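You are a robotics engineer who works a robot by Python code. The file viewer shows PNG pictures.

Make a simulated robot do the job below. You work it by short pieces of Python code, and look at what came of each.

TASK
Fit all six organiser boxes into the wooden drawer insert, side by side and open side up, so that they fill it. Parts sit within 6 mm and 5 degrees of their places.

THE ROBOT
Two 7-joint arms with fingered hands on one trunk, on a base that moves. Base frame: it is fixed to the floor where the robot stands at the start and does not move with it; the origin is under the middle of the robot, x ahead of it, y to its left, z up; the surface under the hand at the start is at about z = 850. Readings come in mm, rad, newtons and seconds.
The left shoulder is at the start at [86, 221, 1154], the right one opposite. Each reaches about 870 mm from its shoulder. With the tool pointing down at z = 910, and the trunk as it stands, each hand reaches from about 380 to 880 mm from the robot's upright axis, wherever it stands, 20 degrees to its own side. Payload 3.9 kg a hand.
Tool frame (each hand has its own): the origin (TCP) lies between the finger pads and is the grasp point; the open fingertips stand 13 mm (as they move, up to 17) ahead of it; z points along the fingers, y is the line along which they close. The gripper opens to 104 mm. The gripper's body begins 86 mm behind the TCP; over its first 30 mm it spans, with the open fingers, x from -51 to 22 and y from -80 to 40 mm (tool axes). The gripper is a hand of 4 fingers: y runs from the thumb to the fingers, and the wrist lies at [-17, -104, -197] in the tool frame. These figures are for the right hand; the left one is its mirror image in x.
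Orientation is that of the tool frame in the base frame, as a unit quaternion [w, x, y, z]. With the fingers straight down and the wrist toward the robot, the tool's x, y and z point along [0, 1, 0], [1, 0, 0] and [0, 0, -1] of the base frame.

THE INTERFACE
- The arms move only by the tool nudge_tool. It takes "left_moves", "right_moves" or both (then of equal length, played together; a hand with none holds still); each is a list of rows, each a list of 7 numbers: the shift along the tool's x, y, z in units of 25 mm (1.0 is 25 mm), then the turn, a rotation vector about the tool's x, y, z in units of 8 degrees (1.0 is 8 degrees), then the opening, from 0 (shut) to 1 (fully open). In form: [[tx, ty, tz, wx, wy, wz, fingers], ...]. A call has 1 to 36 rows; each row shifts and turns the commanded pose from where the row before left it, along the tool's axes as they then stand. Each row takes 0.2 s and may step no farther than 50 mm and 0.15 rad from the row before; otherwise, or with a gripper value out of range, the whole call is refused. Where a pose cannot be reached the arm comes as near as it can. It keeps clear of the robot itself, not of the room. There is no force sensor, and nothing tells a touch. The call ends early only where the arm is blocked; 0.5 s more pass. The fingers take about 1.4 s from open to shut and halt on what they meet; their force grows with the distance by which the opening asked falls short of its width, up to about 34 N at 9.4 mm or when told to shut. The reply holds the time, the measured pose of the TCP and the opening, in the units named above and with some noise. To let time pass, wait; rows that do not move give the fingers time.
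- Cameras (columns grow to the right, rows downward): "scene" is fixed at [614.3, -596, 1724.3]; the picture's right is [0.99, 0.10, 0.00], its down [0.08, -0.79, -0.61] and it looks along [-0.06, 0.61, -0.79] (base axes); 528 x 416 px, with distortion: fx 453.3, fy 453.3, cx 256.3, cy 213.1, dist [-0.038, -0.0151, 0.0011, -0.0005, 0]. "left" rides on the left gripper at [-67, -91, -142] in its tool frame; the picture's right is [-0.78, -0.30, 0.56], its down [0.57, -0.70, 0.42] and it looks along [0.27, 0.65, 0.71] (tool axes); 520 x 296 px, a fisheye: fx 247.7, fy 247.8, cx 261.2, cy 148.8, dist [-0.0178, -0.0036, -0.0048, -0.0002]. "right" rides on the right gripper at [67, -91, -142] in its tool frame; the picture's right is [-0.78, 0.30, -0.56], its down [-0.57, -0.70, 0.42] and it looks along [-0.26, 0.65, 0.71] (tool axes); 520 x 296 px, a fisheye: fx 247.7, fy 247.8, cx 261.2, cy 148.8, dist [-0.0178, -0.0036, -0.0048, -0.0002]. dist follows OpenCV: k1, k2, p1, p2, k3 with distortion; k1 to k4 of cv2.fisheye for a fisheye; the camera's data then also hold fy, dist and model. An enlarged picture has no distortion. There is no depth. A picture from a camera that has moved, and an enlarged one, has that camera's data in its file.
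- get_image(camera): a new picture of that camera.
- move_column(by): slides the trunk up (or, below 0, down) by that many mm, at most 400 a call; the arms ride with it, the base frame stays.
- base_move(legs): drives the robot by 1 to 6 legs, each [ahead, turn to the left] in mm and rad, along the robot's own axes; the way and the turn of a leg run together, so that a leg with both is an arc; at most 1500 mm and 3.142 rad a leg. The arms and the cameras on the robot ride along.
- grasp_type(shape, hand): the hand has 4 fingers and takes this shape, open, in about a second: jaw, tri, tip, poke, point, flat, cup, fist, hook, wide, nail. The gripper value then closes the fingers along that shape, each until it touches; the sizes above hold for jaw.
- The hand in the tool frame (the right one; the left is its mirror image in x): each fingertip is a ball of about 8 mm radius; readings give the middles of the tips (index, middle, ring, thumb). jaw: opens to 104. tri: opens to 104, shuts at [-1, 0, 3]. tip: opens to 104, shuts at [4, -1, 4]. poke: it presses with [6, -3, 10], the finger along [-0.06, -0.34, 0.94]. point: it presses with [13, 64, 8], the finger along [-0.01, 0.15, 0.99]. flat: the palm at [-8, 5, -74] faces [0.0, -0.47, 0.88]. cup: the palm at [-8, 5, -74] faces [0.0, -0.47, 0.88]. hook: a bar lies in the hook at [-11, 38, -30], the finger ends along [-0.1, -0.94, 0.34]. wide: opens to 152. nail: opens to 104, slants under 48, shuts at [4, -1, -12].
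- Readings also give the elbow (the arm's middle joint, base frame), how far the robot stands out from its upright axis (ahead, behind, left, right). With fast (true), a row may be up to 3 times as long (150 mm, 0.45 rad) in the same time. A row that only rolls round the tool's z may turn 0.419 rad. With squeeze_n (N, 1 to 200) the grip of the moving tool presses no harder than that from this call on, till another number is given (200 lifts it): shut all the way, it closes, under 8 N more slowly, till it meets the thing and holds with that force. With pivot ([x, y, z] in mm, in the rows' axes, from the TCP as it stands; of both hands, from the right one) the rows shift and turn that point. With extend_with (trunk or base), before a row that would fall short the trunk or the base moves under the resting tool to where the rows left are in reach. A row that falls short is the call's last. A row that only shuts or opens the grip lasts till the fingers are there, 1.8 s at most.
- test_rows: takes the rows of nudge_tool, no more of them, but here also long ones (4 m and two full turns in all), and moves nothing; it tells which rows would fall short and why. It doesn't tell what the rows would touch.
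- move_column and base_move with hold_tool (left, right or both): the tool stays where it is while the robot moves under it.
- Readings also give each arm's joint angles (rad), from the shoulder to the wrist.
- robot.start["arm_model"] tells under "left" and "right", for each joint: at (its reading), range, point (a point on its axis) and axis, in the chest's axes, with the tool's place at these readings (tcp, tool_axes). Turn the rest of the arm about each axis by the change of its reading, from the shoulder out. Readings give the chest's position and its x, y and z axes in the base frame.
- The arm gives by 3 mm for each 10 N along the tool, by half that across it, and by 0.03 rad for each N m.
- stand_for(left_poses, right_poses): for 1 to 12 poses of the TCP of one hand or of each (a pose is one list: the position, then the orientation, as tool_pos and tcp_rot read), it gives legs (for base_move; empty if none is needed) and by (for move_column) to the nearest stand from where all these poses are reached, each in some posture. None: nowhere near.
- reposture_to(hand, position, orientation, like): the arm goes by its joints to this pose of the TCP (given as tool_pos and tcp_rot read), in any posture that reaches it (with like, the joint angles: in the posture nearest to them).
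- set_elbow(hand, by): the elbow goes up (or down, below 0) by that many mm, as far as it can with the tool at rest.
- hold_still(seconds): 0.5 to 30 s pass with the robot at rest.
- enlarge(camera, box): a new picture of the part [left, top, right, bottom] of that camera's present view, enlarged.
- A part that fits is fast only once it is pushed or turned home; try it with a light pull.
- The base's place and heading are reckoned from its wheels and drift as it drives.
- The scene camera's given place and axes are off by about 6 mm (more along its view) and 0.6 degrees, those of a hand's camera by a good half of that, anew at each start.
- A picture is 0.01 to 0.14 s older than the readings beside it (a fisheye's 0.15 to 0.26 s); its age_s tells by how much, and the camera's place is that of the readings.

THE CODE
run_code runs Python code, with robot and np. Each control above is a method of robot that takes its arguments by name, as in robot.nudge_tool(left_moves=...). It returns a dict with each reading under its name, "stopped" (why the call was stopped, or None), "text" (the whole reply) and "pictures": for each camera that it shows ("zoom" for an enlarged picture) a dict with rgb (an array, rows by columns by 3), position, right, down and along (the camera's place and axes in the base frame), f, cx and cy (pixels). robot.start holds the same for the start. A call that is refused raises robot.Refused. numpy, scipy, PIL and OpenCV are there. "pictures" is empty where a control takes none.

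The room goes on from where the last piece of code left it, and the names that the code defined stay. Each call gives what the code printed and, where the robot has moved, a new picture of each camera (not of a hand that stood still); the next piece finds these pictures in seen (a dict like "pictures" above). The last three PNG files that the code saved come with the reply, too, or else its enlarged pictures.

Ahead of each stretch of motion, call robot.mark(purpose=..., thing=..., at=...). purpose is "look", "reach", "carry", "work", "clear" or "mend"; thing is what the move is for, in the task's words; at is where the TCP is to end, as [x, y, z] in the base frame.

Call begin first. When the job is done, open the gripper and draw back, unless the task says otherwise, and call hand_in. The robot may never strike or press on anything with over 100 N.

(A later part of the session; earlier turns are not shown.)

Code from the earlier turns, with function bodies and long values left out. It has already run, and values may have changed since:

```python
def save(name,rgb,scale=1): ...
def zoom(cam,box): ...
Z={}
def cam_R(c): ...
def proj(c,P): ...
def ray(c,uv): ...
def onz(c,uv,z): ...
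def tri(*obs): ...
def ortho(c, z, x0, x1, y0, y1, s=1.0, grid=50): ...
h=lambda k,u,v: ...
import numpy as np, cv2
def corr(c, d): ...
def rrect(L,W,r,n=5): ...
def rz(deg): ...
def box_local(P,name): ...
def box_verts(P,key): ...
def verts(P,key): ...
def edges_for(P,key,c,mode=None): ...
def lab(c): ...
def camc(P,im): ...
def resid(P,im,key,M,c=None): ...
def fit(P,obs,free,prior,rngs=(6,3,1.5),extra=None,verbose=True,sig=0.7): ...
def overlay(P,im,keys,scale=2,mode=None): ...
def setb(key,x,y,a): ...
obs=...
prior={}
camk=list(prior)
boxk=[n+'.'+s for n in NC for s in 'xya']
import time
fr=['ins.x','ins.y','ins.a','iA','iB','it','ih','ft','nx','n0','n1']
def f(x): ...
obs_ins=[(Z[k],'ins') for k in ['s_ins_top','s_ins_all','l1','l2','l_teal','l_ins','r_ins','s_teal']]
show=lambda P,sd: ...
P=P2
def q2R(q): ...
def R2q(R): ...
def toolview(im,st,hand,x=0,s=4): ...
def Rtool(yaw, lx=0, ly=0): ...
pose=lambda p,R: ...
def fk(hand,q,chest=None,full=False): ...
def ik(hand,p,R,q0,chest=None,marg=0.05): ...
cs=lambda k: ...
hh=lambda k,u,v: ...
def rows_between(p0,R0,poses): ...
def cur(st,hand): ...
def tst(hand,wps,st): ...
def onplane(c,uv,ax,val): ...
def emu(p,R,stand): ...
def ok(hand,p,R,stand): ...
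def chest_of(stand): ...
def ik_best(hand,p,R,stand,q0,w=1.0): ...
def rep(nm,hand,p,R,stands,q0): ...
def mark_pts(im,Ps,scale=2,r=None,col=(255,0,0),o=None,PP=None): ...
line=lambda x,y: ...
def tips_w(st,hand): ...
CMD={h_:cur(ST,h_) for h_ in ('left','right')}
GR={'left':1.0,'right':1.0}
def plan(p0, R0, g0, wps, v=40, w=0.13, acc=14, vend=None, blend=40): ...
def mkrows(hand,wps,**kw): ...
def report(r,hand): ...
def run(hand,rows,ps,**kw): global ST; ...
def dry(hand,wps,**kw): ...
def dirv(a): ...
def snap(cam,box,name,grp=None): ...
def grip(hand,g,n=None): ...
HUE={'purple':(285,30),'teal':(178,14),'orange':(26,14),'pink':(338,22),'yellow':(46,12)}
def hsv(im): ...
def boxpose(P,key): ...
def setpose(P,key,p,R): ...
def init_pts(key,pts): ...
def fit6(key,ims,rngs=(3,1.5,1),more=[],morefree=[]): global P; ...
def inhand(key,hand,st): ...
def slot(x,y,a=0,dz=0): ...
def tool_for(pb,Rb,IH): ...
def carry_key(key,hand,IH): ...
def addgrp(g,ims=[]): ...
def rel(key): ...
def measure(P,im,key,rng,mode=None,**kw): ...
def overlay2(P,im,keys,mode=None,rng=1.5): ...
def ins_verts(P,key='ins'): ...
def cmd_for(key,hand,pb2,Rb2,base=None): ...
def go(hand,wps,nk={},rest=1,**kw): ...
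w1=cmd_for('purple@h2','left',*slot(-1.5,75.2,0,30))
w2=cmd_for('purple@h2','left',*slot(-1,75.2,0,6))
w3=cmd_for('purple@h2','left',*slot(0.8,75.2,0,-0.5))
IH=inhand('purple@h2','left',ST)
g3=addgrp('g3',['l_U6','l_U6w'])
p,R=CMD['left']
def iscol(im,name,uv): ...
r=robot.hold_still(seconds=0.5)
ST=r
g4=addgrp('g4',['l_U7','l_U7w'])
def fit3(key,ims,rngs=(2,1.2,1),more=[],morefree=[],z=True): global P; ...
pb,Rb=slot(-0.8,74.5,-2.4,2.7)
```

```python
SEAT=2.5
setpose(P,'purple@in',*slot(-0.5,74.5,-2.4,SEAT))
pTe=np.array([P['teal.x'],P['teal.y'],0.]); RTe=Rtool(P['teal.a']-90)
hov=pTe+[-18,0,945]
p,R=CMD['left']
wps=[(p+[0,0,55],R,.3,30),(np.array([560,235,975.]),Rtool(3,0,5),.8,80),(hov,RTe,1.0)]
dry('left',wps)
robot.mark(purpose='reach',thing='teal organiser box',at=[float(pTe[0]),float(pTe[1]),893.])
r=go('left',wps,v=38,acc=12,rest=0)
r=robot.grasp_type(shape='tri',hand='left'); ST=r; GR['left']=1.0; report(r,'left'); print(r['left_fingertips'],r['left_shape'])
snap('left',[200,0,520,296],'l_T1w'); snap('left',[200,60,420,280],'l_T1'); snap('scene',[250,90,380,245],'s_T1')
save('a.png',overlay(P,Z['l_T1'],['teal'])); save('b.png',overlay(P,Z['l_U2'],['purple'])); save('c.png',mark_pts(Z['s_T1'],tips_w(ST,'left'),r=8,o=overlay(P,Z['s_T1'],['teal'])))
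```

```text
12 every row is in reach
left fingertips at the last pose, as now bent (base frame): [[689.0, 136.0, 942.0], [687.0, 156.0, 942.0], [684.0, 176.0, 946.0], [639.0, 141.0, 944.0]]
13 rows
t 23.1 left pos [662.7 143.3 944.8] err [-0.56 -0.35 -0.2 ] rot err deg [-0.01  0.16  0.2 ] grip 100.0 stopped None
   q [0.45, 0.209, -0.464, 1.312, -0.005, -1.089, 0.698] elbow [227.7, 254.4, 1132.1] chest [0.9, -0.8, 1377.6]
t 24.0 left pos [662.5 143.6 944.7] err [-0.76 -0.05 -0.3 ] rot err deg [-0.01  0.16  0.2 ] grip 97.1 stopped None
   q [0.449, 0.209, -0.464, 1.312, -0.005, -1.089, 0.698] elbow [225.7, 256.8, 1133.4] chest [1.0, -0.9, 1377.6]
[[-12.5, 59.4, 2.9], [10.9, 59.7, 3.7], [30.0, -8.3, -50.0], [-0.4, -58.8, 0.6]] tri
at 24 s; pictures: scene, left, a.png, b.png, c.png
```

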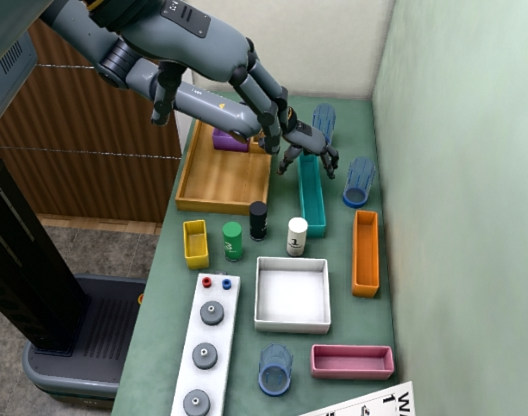

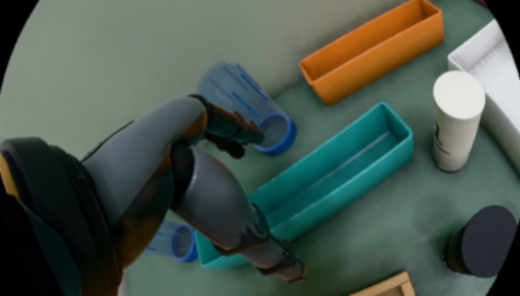

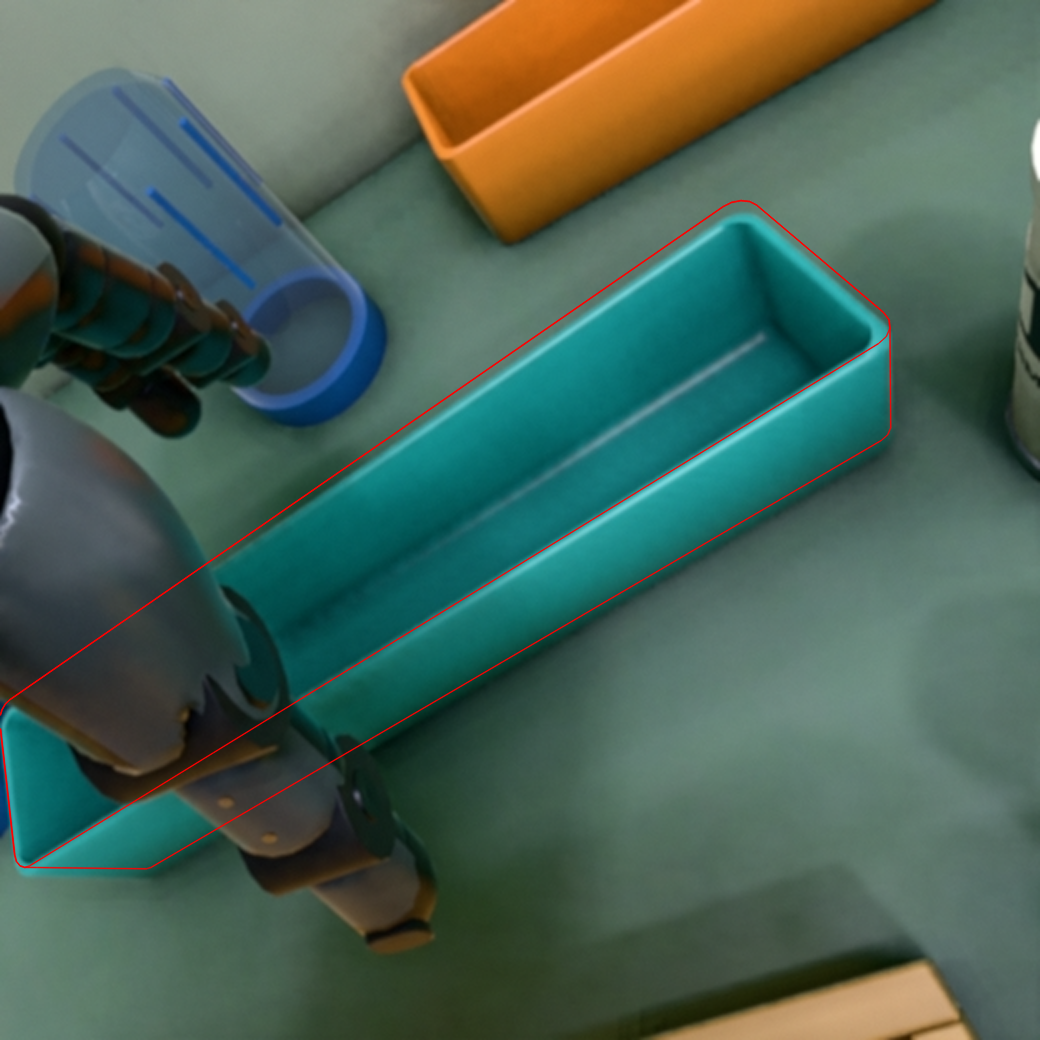

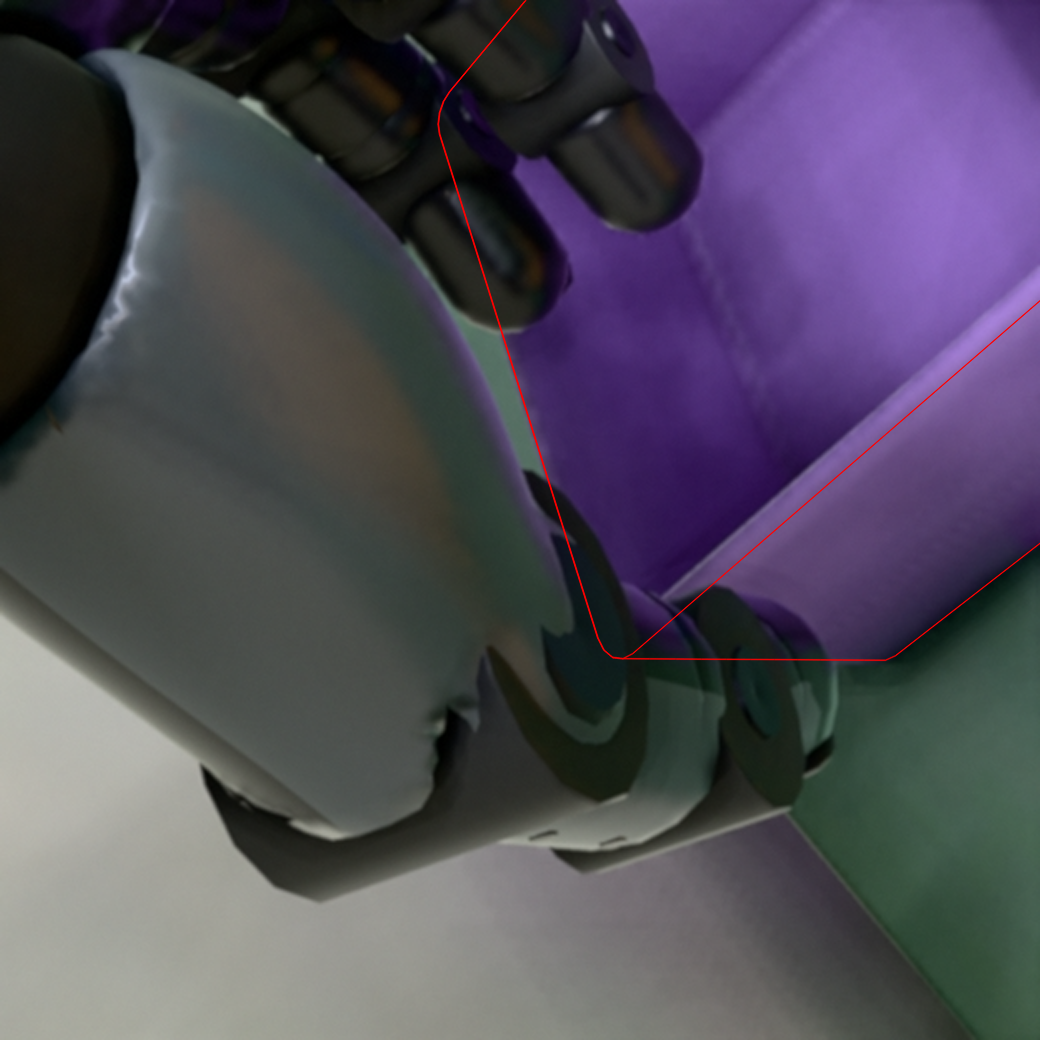

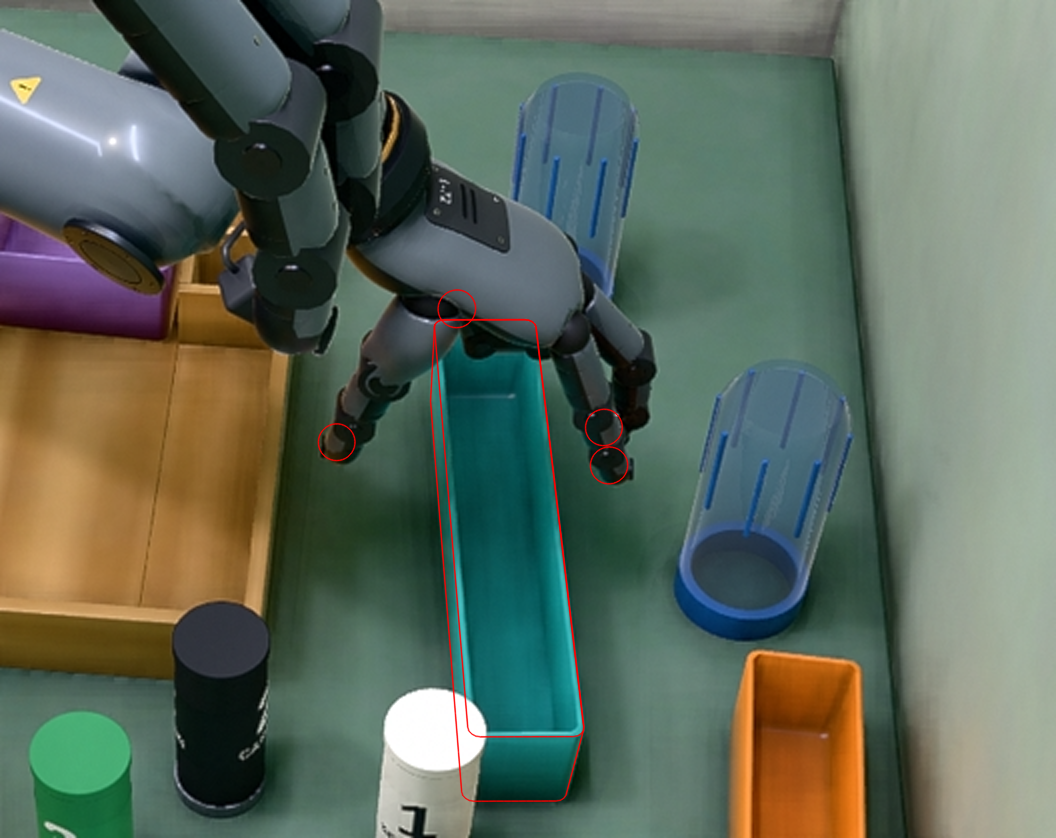

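```python
# re-base the model: table 2.5 mm lower, rounded box feet
for k in list(P):
    if k.endswith('.z'): P[k]-=2.5
P['zt']-=2.5; P['h']+=2.5; P['zb']=3.0; P['ih']+=2.5; P['ft']+=2.5; SEAT=0; P['tn']=6.0
for k in ('z','rx','ry'): P.pop('purple@in.'+k,None)
def addgrp(g,ims=[],s=(0.8,0.15)):
    for i in range(6):
        P[g+'.%d'%i]=0; prior[g+'.%d'%i]=(0,s[0] if i<3 else s[1])
    for k in ims: Z[k]['grp']=g
    return [g+'.%d'%i for i in range(6)]
snap('left',[290,0,460,120],'l_T1o'); snap('right',[0,90,130,240],'r_A1'); snap('right',[90,100,230,245],'r_A2'); snap('scene',[170,120,290,225],'s_ins3')
gs=[]
gs+=addgrp('g0l',['l1','l2','l_teal','l_or','l_white','l_ins'])+addgrp('g0r',['r_white','r_or','r_pink','r_yel','r_teal','r_ins'])
gs+=addgrp('g1',['l_U2'])+addgrp('g2',['l_U5','l_U5w','l_U5m'])+addgrp('g4',['l_U7','l_U7w'])+addgrp('g5',['l_T1','l_T1w','l_T1o'])+addgrp('g5r',['r_A1','r_A2'])
OBS=[o for o in obs if o[0]['name'] not in ('l_white','r_teal')]+[o for o in obs_ins if o[0]['name'] not in ('r_ins',)]
OBS+=[(Z['l_U2'],'purple'),(Z['l_U5'],'ins'),(Z['l_U5m'],'ins'),(Z['l_U5w'],'ins'),(Z['l_U7'],'ins'),(Z['l_U7w'],'ins'),(Z['s_U7'],'purple@in'),(Z['s_ins3'],'ins'),
      (Z['l_T1'],'teal'),(Z['l_T1o'],'orange'),(Z['l_T1'],'ins'),(Z['r_A2'],'white'),(Z['r_A2'],'pink'),(Z['r_A2'],'orange'),(Z['r_A1'],'teal'),(Z['r_A1'],'ins')]
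prior['cell']=(50,0.1); prior['zb']=(3,1)
GLOB=camk+boxk+['cell','gap','h','zt','tap','zb','tn']+fr+['purple@in.x','purple@in.y','purple@in.a']
t0=time.time()
P,sd=fit(P,OBS,GLOB+gs,prior,rngs=(4,2,1.2)); show(P,sd); print(time.time()-t0)
save('a.png',overlay2(P,Z['l_T1'],['teal']))
```

```text
s_white white 113 med|r| 0.04 mm
r_white white 61 med|r| 0.14 mm
s_pink pink 107 med|r| 0.03 mm
r_pink pink 90 med|r| 0.06 mm
s_or orange 133 med|r| 0.08 mm
r_or orange 114 med|r| 0.04 mm
l_or orange 127 med|r| 0.04 mm
s_teal teal 111 med|r| 0.16 mm
l_teal teal 167 med|r| 0.15 mm
s_yel yellow 58 med|r| 0.14 mm
r_yel yellow 63 med|r| 0.25 mm
l1 yellow 34 med|r| 0.30 mm
s_pur purple 66 med|r| 0.06 mm
s_ins_top ins 531 med|r| 0.08 mm
s_ins_all ins 412 med|r| 0.11 mm
l1 ins 482 med|r| 0.28 mm
l2 ins 304 med|r| 0.26 mm
l_teal ins 194 med|r| 0.08 mm
l_ins ins 482 med|r| 0.24 mm
s_teal ins 141 med|r| 0.14 mm
l_U2 purple 29 med|r| 0.03 mm
l_U5 ins 173 med|r| 0.14 mm
l_U5m ins 251 med|r| 0.18 mm
l_U5w ins 327 med|r| 0.41 mm
l_U7 ins 142 med|r| 0.13 mm
l_U7w ins 375 med|r| 0.31 mm
s_U7 purple@in 92 med|r| 0.10 mm
s_ins3 ins 412 med|r| 0.08 mm
l_T1 teal 126 med|r| 0.26 mm
l_T1o orange 142 med|r| 0.11 mm
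l_T1 ins 35 med|r| 0.19 mm
r_A2 white 74 med|r| 0.27 mm
r_A2 pink 45 med|r| 0.09 mm
r_A2 orange 71 med|r| 0.09 mm
r_A1 teal 11 med|r| 2.30 mm
r_A1 ins 95 med|r| 0.90 mm
scene.0 2.21(2.17), scene.1 -1.38(1.79), scene.2 2.79(1.98), scene.3 0.17(0.04), scene.4 0.31(0.08), scene.5 0.45(0.10), left.0 -0.93(1.47), left.1 0.89(1.52), left.2 -3.88(1.65), left.3 0.22(0.11), left.4 -0.08(0.09), left.5 0.04(0.11), right.0 0.55(1.72), right.1 0.03(1.63), right.2 4.07(1.71), right.3 0.43(0.14), right.4 -0.10(0.14), right.5 0.25(0.14), teal.x 680.47(1.52), teal.y 142.29(1.41), teal.a 95.44(0.14), orange.x 805.23(1.55), orange.y -26.16(1.47), orange.a 86.91(0.14), pink.x 765.70(1.69), pink.y -278.13(1.59), pink.a 3.55(0.15), yellow.x 429.24(1.56), yellow.y -39.46(1.53), yellow.a 103.24(0.27), purple.x 724.39(1.74), purple.y 460.18(1.56), purple.a -24.13(0.38), white.x 648.09(1.57), white.y -144.23(1.49), white.a 2.72(0.18), cell 50.02(0.08), gap 1.22(0.20), h 50.75(0.38), zt 848.22(1.74), tap 1.57(0.14), zb 1.12(0.40), tn 5.93(0.18), ins.x 468.05(1.58), ins.y 256.99(1.48), ins.a -0.23(0.12), iA 201.15(0.33), iB 351.50(0.61), it 7.81(0.05), ih 41.09(0.25), ft 4.58(0.26), nx 50.52(0.20), n0 25.44(0.20), n1 74.70(0.27), purple@in.x 467.56(1.63), purple@in.y 332.39(1.55), purple@in.a -2.63(0.29), g0l.0 0.53(0.57), g0l.1 0.74(0.54), g0l.2 0.36(0.49), g0l.3 0.00(0.09), g0l.4 -0.08(0.09), g0l.5 -0.00(0.08), g0r.0 0.17(0.71), g0r.1 0.06(0.74), g0r.2 0.40(0.69), g0r.3 0.10(0.11), g0r.4 0.01(0.11), g0r.5 0.01(0.11), g1.0 0.30(0.65), g1.1 -0.22(0.71), g1.2 0.06(0.78), g1.3 0.04(0.14), g1.4 0.04(0.13), g1.5 -0.02(0.15), g2.0 -0.49(0.52), g2.1 0.24(0.55), g2.2 -0.14(0.49), g2.3 -0.04(0.10), g2.4 0.06(0.10), g2.5 0.06(0.08), g4.0 -0.25(0.53), g4.1 0.46(0.57), g4.2 -0.37(0.50), g4.3 -0.04(0.10), g4.4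 -0.01(0.10), g4.5 0.01(0.09), g5.0 -0.18(0.59), g5.1 -1.13(0.59), g5.2 -0.30(0.55), g5.3 0.09(0.10), g5.4 -0.03(0.11), g5.5 -0.05(0.09), g5r.0 -0.11(0.72), g5r.1 -0.06(0.76), g5r.2 0.02(0.70), g5r.3 0.01(0.11), g5r.4 -0.04(0.11), g5r.5 0.05(0.11)
82.92672848701477
at 26 s; pictures: a.png
```

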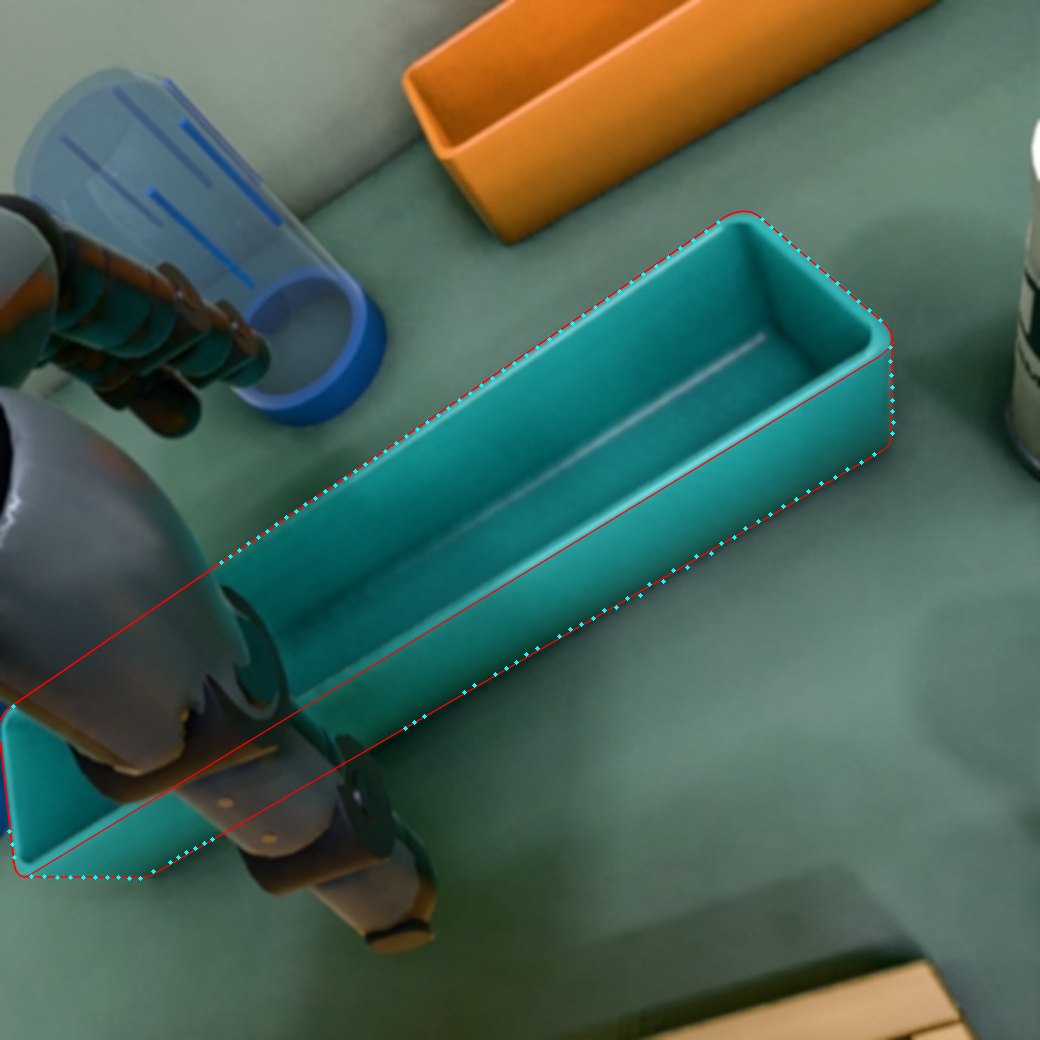

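```python
RIM=P['zt']+P['h']
pg=np.array([P['teal.x']-0.5,P['teal.y'],RIM-5.5]); RTe=Rtool(P['teal.a']-90)
robot.mark(purpose='reach',thing='teal organiser box',at=[float(v) for v in pg])
GR['left']=0.66
r=go('left',[(pg+[0,0,22],RTe,.66,15),(pg,RTe,.66)],v=16,acc=9,vend=6,rest=0)
r=grip('left',0,12)
snap('left',[180,60,420,290],'l_T2')
robot.mark(purpose='carry',thing='teal organiser box',at=[392,257,902])
r=go('left',[(pg+[0,0,14],RTe,0)],v=10,acc=6,rest=1); print(r['left_fingertips'])
snap('left',[180,60,420,290],'l_T3'); snap('scene',[260,130,370,245],'s_T3')
p_,R_=boxpose(P,'teal'); setpose(P,'teal@h1',p_+[0,0,12],R_)
fit6('teal@h1',['l_T3','s_T3'],rngs=(8,4,2,1.2))
IH=inhand('teal@h1','left',ST); print(IH)
save('a.png',overlay2(P,Z['l_T3'],['teal@h1'])); save('b.png',overlay(P,Z['l_T2'],['teal'])); save('c.png',overlay2(P,Z['s_T3'],['teal@h1']))
```

```text
6 rows
t 27.9 left pos [680.9 141.5 894.3] err [ 0.93 -0.79  0.82] rot err deg [-0.01  0.16  0.08] grip 69.0 stopped None
   q [0.529, 0.208, -0.552, 1.068, 0.019, -0.915, 0.782] elbow [248.3, 251.9, 1143.1] chest [0.5, -0.1, 1376.6]
t 29.4 left pos [680.7 141.8 894.2] err [ 0.73 -0.49  0.72] rot err deg [-0.01  0.16  0.08] grip 43.9 stopped None
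   q [0.527, 0.209, -0.552, 1.068, 0.019, -0.915, 0.782] elbow [244.1, 251.2, 1141.1] chest [0.5, -0.2, 1376.6]
[[-9.0, 29.4, 4.5], [11.4, 27.6, 4.4], [29.9, -6.8, -54.9], [-0.2, -32.5, 2.6]]
4 rows
t 30.7 left pos [680.5 143.  908.8] err [0.53 0.71 1.32] rot err deg [-0.01  0.16  0.08] grip 41.7 stopped None
   q [0.525, 0.218, -0.539, 1.117, 0.028, -0.955, 0.766] elbow [247.1, 254.7, 1142.8] chest [0.6, -0.2, 1376.6]
[[-9.2, 27.5, 3.8], [11.4, 27.6, 4.4], [29.8, -4.3, -63.9], [-0.2, -32.5, 2.6]]
l_T3 teal@h1 109 med|r| 0.06 mm
s_T3 teal@h1 49 med|r| 0.07 mm
teal@h1.x 681.09(0.23), teal@h1.y 144.42(0.21), teal@h1.z 862.91(0.40), teal@h1.a 95.73(0.14), teal@h1.rx 0.31(0.42), teal@h1.ry -0.54(0.30)
(array([ 1.35,  0.86, 45.89]), array([[ 1.  , -0.  , -0.01],
       [-0.  , -1.  ,  0.  ],
       [-0.01, -0.  , -1.  ]]))
at 31 s; pictures: scene, left, a.png, b.png, c.png
```

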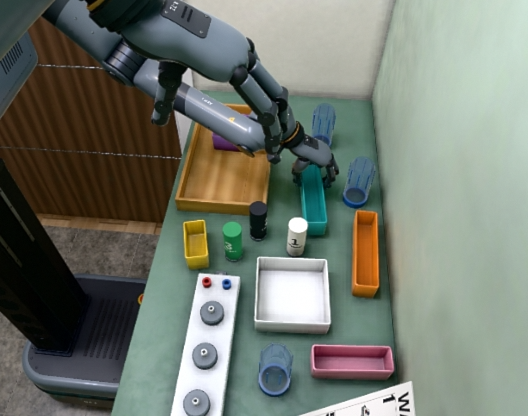

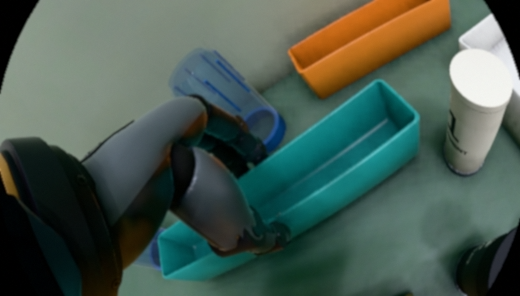

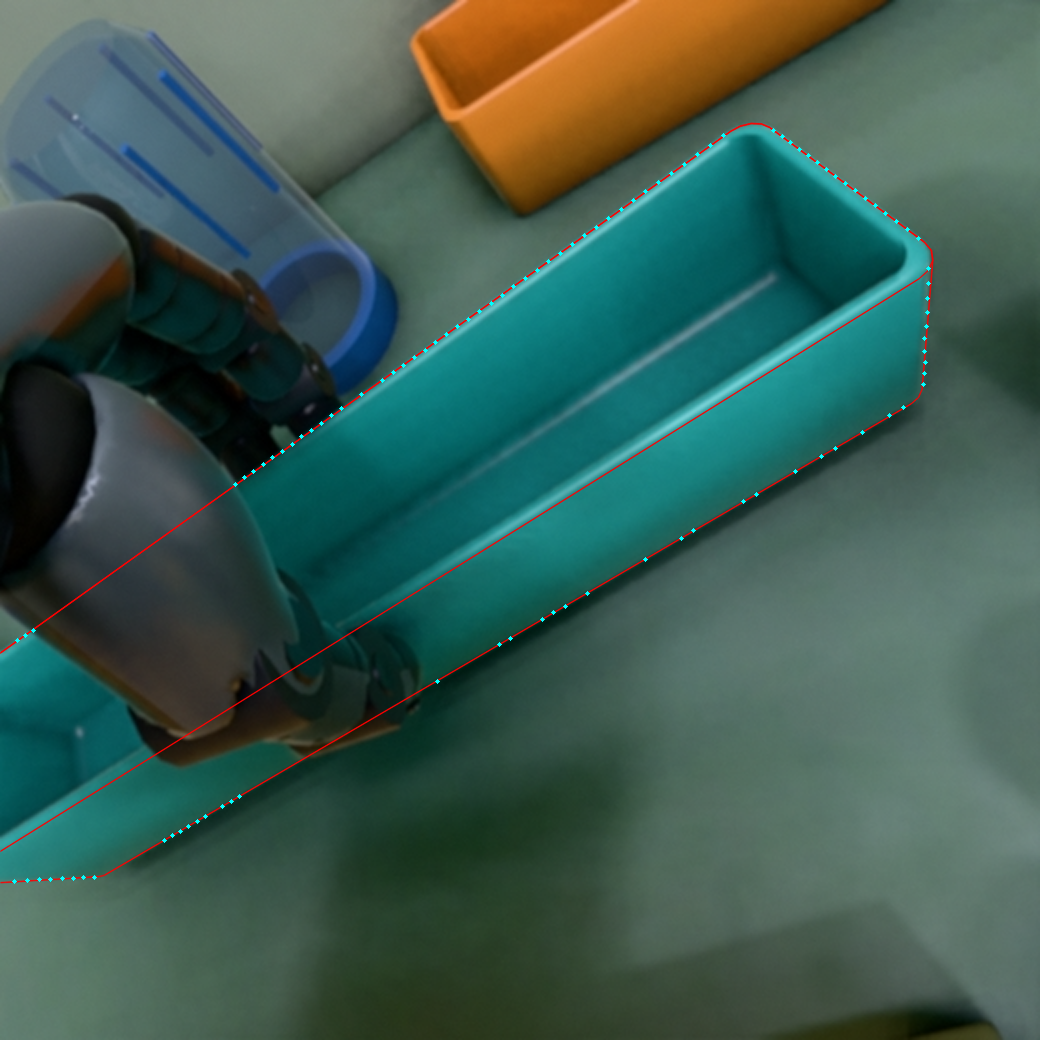

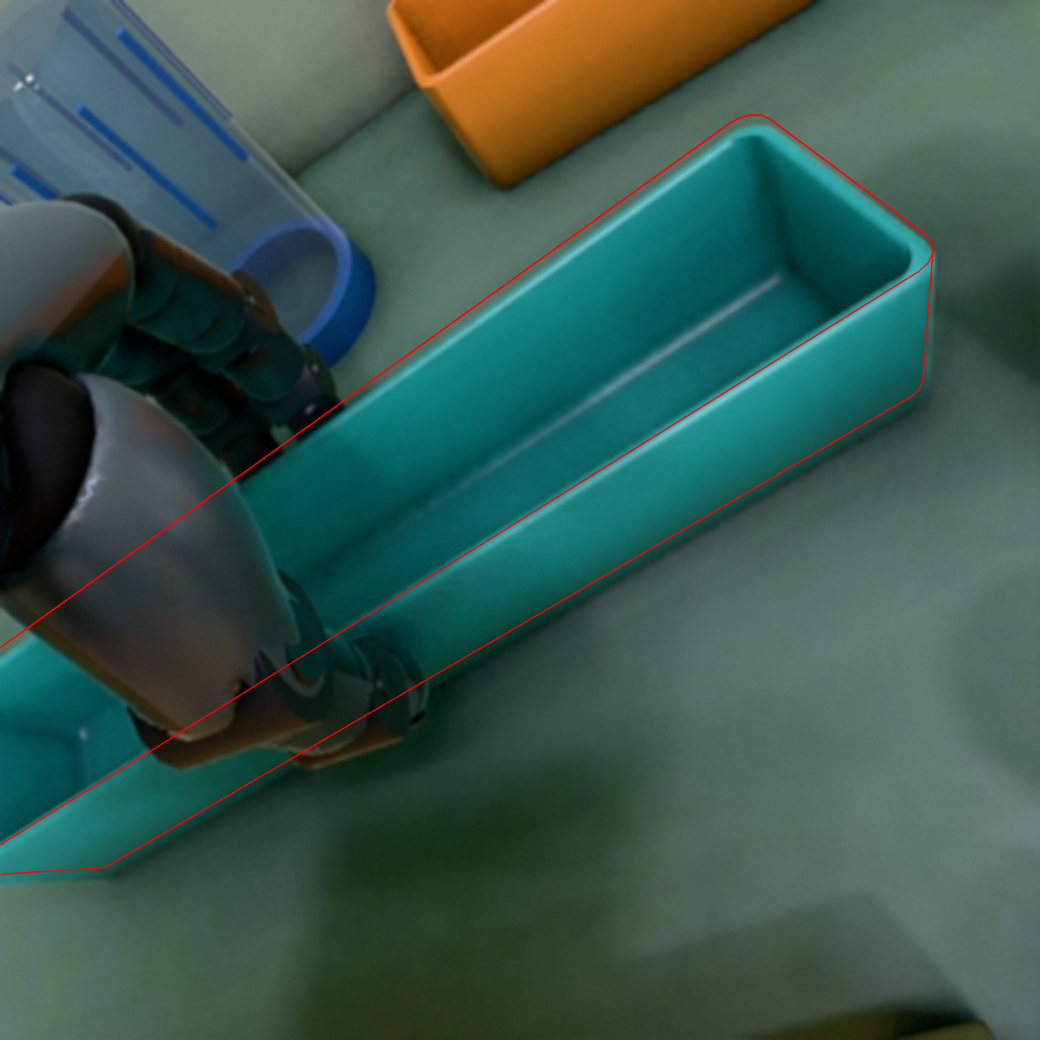

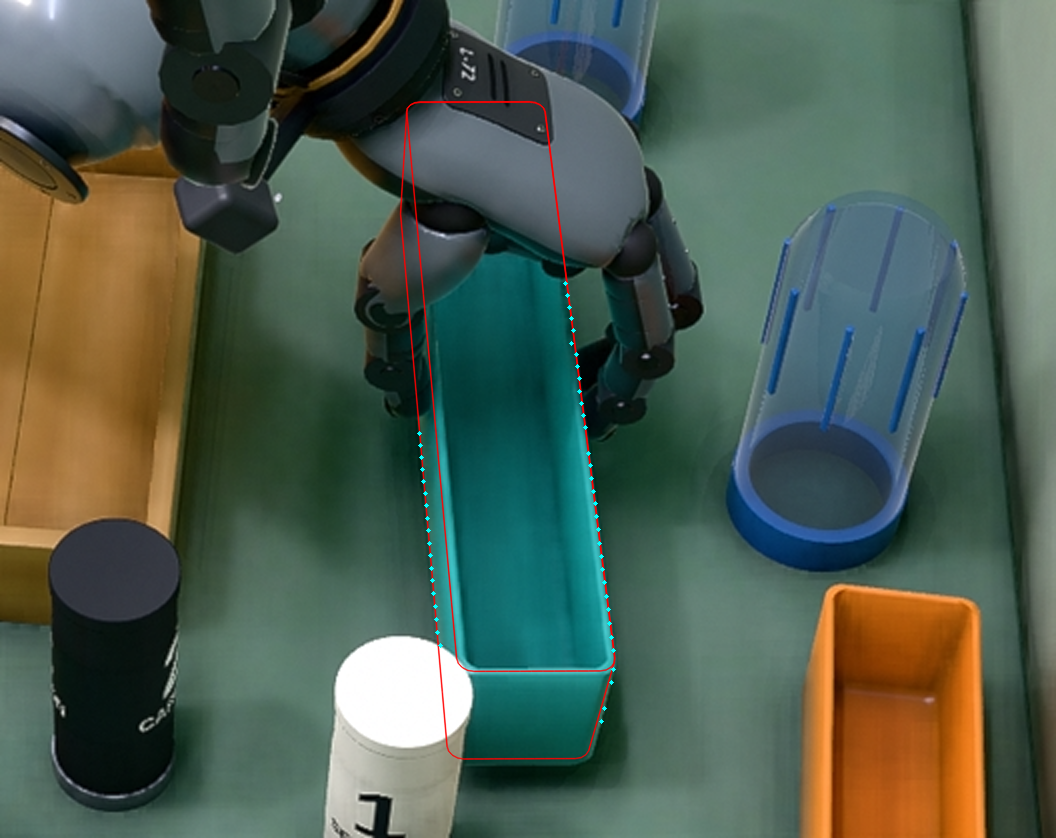

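```python
pT,RT=tool_for(*slot(-75.8,0,0,59),IH); print(pT)
wps=[(np.array([672,147,985.]),RTe,0,40),(np.array([590,195,1005.]),Rtool(3.5),0,60),(pT+[25,-8,25],RT,0,30),(pT,RT,0)]
dry('left',wps,v=35,acc=10)
pT0,_=tool_for(*slot(-75.8,0,0,0),IH)
robot.mark(purpose='carry',thing='teal organiser box',at=[float(v) for v in pT0])
r=go('left',wps,v=35,acc=10,vend=7,rest=2)
snap('left',[180,60,420,290],'l_T4'); snap('left',[230,0,520,296],'l_T4w'); snap('scene',[165,95,285,220],'s_T4')
g6=addgrp('g6',['l_T4','l_T4w'],s=(1.5,.25)); carry_key('teal@h2','left',IH)
fit6('teal@h2',['l_T4','s_T4'],rngs=(5,3,2,1.2),more=[(Z['l_T4'],'ins'),(Z['l_T4w'],'ins')],morefree=g6)
print('rel',rel('teal@h2'))
save('a.png',overlay2(P,Z['l_T4'],['teal@h2','ins','purple@in'])); save('b.png',overlay2(P,Z['l_T4w'],['teal@h2','ins'])); save('c.png',overlay2(P,Z['s_T4'],['teal@h2','ins','purple@in']))
```

```text
[391.34 258.29 957.71]
22 every row is in reach
left fingertips at the last pose, as now bent (base frame): [[383.0, 229.0, 954.0], [403.0, 229.0, 954.0], [423.0, 262.0, 1022.0], [393.0, 289.0, 955.0]]
25 rows
t 35.8 left pos [391.9 257.8 957.1] err [ 0.56 -0.49 -0.61] rot err deg [-0.31 -0.18 -0.  ] grip 41.7 stopped None
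   q [-0.087, 0.99, -0.255, 2.04, 1.503, -1.272, -1.173] elbow [78.6, 460.6, 1208.9] chest [-0.2, -0.1, 1377.5]
l_T4 teal@h2 73 med|r| 0.06 mm
s_T4 teal@h2 66 med|r| 0.19 mm
l_T4 ins 234 med|r| 0.10 mm
l_T4w ins 205 med|r| 0.48 mm
teal@h2.x 395.04(0.22), teal@h2.y 259.24(0.59), teal@h2.z 911.97(0.34), teal@h2.a -0.13(0.15), teal@h2.rx 0.34(1.11), teal@h2.ry -0.16(0.19), g6.0 -0.22(0.68), g6.1 1.26(0.59), g6.2 -2.37(0.30), g6.3 -0.02(0.10), g6.4 -0.07(0.12), g6.5 -0.09(0.08)
rel [-73.02   1.94  59.17   0.1    0.34  -0.16]
at 36 s; pictures: scene, left, a.png, b.png, c.png
```

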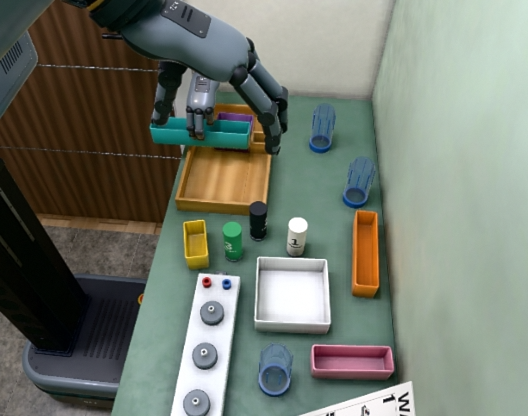

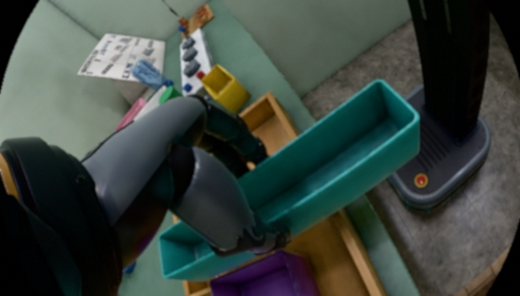

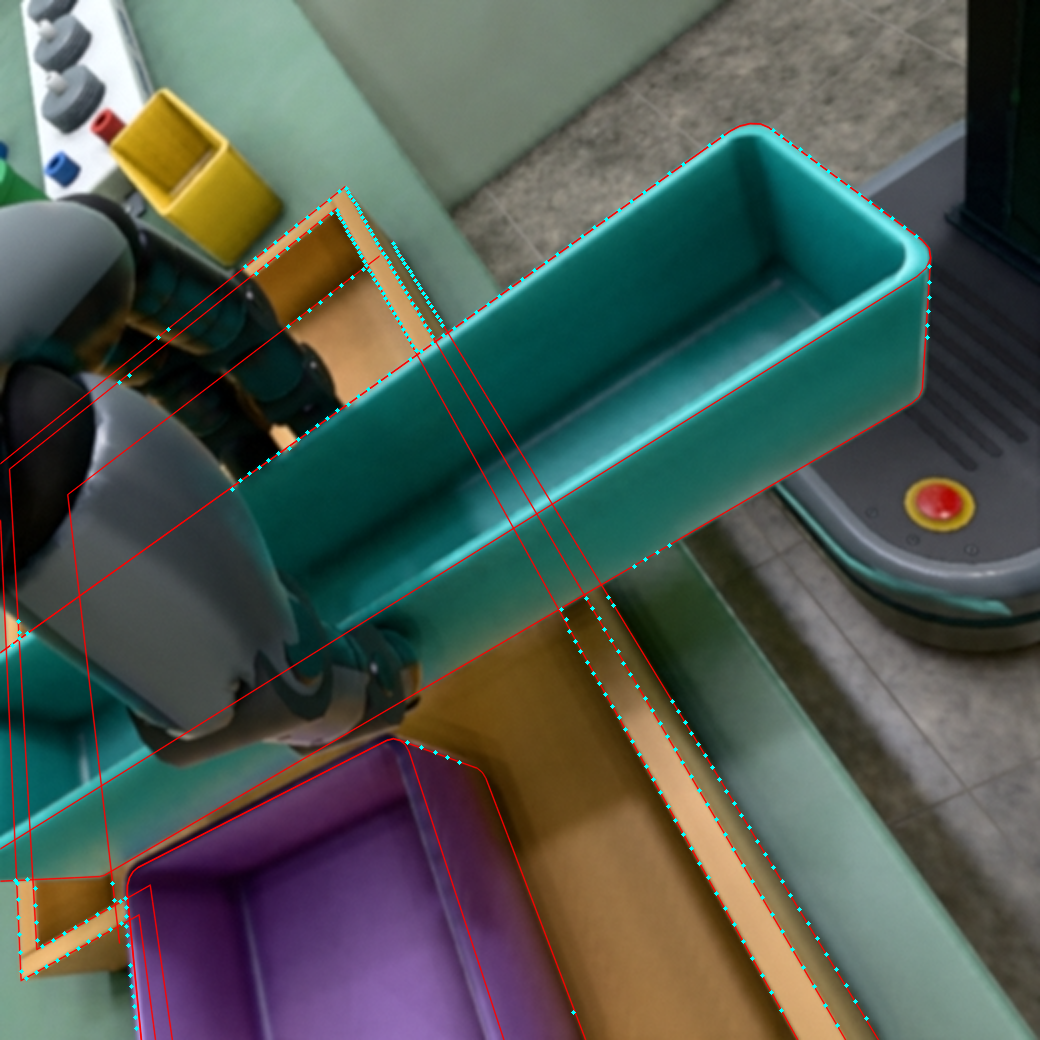

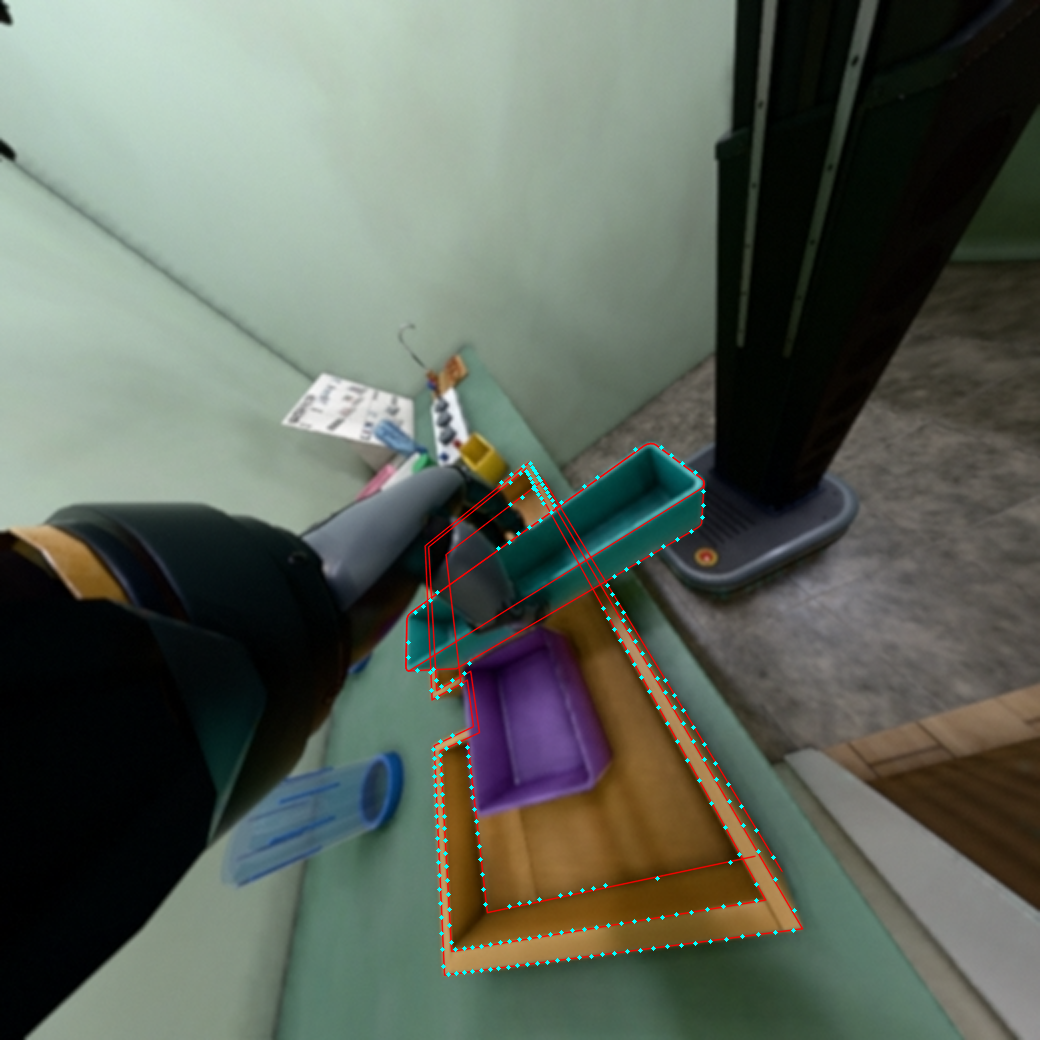

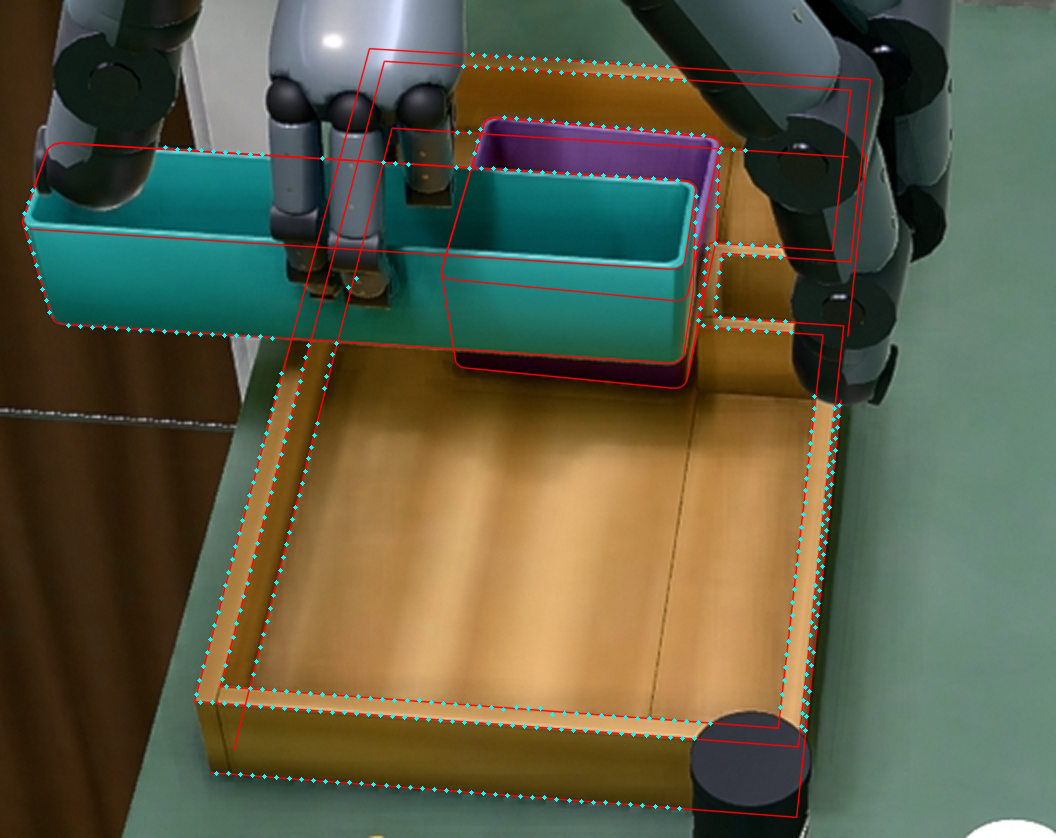

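```python
YAW={'teal':90,'yellow':90,'orange':0,'pink':0}
w=cmd_for('teal@h2','left',*slot(-75.8,0,90,59))
mid=cmd_for('teal@h2','left',*slot(-75,1,45,65))
print(w)
IH=inhand('teal@h2','left',ST)
wps=[(*mid,0,0),(*w,0)]
dry('left',wps,v=35,acc=12)
robot.mark(purpose='mend',thing='teal organiser box',at=[float(v) for v in w[0]])
r=go('left',wps,v=35,acc=12,vend=9,rest=2)
snap('left',[180,60,420,290],'l_T5'); snap('left',[230,0,520,296],'l_T5w'); snap('scene',[165,95,285,220],'s_T5')
g7=addgrp('g7',['l_T5','l_T5w'],s=(1.5,.25)); carry_key('teal@h3','left',IH)
fit6('teal@h3',['l_T5','s_T5'],rngs=(5,3,2,1.2),more=[(Z['l_T5'],'ins'),(Z['l_T5w'],'ins')],morefree=g7)
print('rel',rel('teal@h3'))
save('a.png',overlay2(P,Z['l_T5'],['teal@h3','ins'])); save('b.png',overlay2(P,Z['l_T5w'],['teal@h3','ins'])); save('c.png',overlay2(P,Z['s_T5'],['teal@h3','ins','purple@in']))
```

```text
(array([392.92, 253.73, 957.56]), array([[ 0.01,  1.  ,  0.01],
       [ 1.  , -0.01, -0.01],
       [-0.01,  0.01, -1.  ]]))
15 every row is in reach
left fingertips at the last pose, as now bent (base frame): [[422.0, 243.0, 954.0], [422.0, 263.0, 954.0], [389.0, 284.0, 1022.0], [362.0, 253.0, 954.0]]
18 rows
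t 39.5 left pos [394.6 252.7 957.6] err [ 1.68 -1.03  0.04] rot err deg [-0.21 -0.08 -0.09] grip 41.7 stopped None
   q [-0.513, 0.382, -0.278, 2.29, 0.026, -1.059, 0.349] elbow [-55.2, 314.4, 1129.6] chest [-0.3, 0.0, 1377.5]
l_T5 teal@h3 63 med|r| 0.06 mm
s_T5 teal@h3 37 med|r| 0.14 mm
l_T5 ins 470 med|r| 0.08 mm
l_T5w ins 171 med|r| 0.57 mm
teal@h3.x 394.71(1.01), teal@h3.y 253.54(0.40), teal@h3.z 912.74(0.48), teal@h3.a 89.50(0.18), teal@h3.rx -0.21(1.55), teal@h3.ry 0.41(0.33), g7.0 -0.99(0.83), g7.1 -0.20(0.47), g7.2 -1.06(0.24), g7.3 -0.08(0.08), g7.4 0.00(0.13), g7.5 -0.09(0.06)
rel [-73.32  -3.75  59.93  89.74  -0.21   0.41]
at 40 s; pictures: scene, left, a.png, b.png, c.png
```

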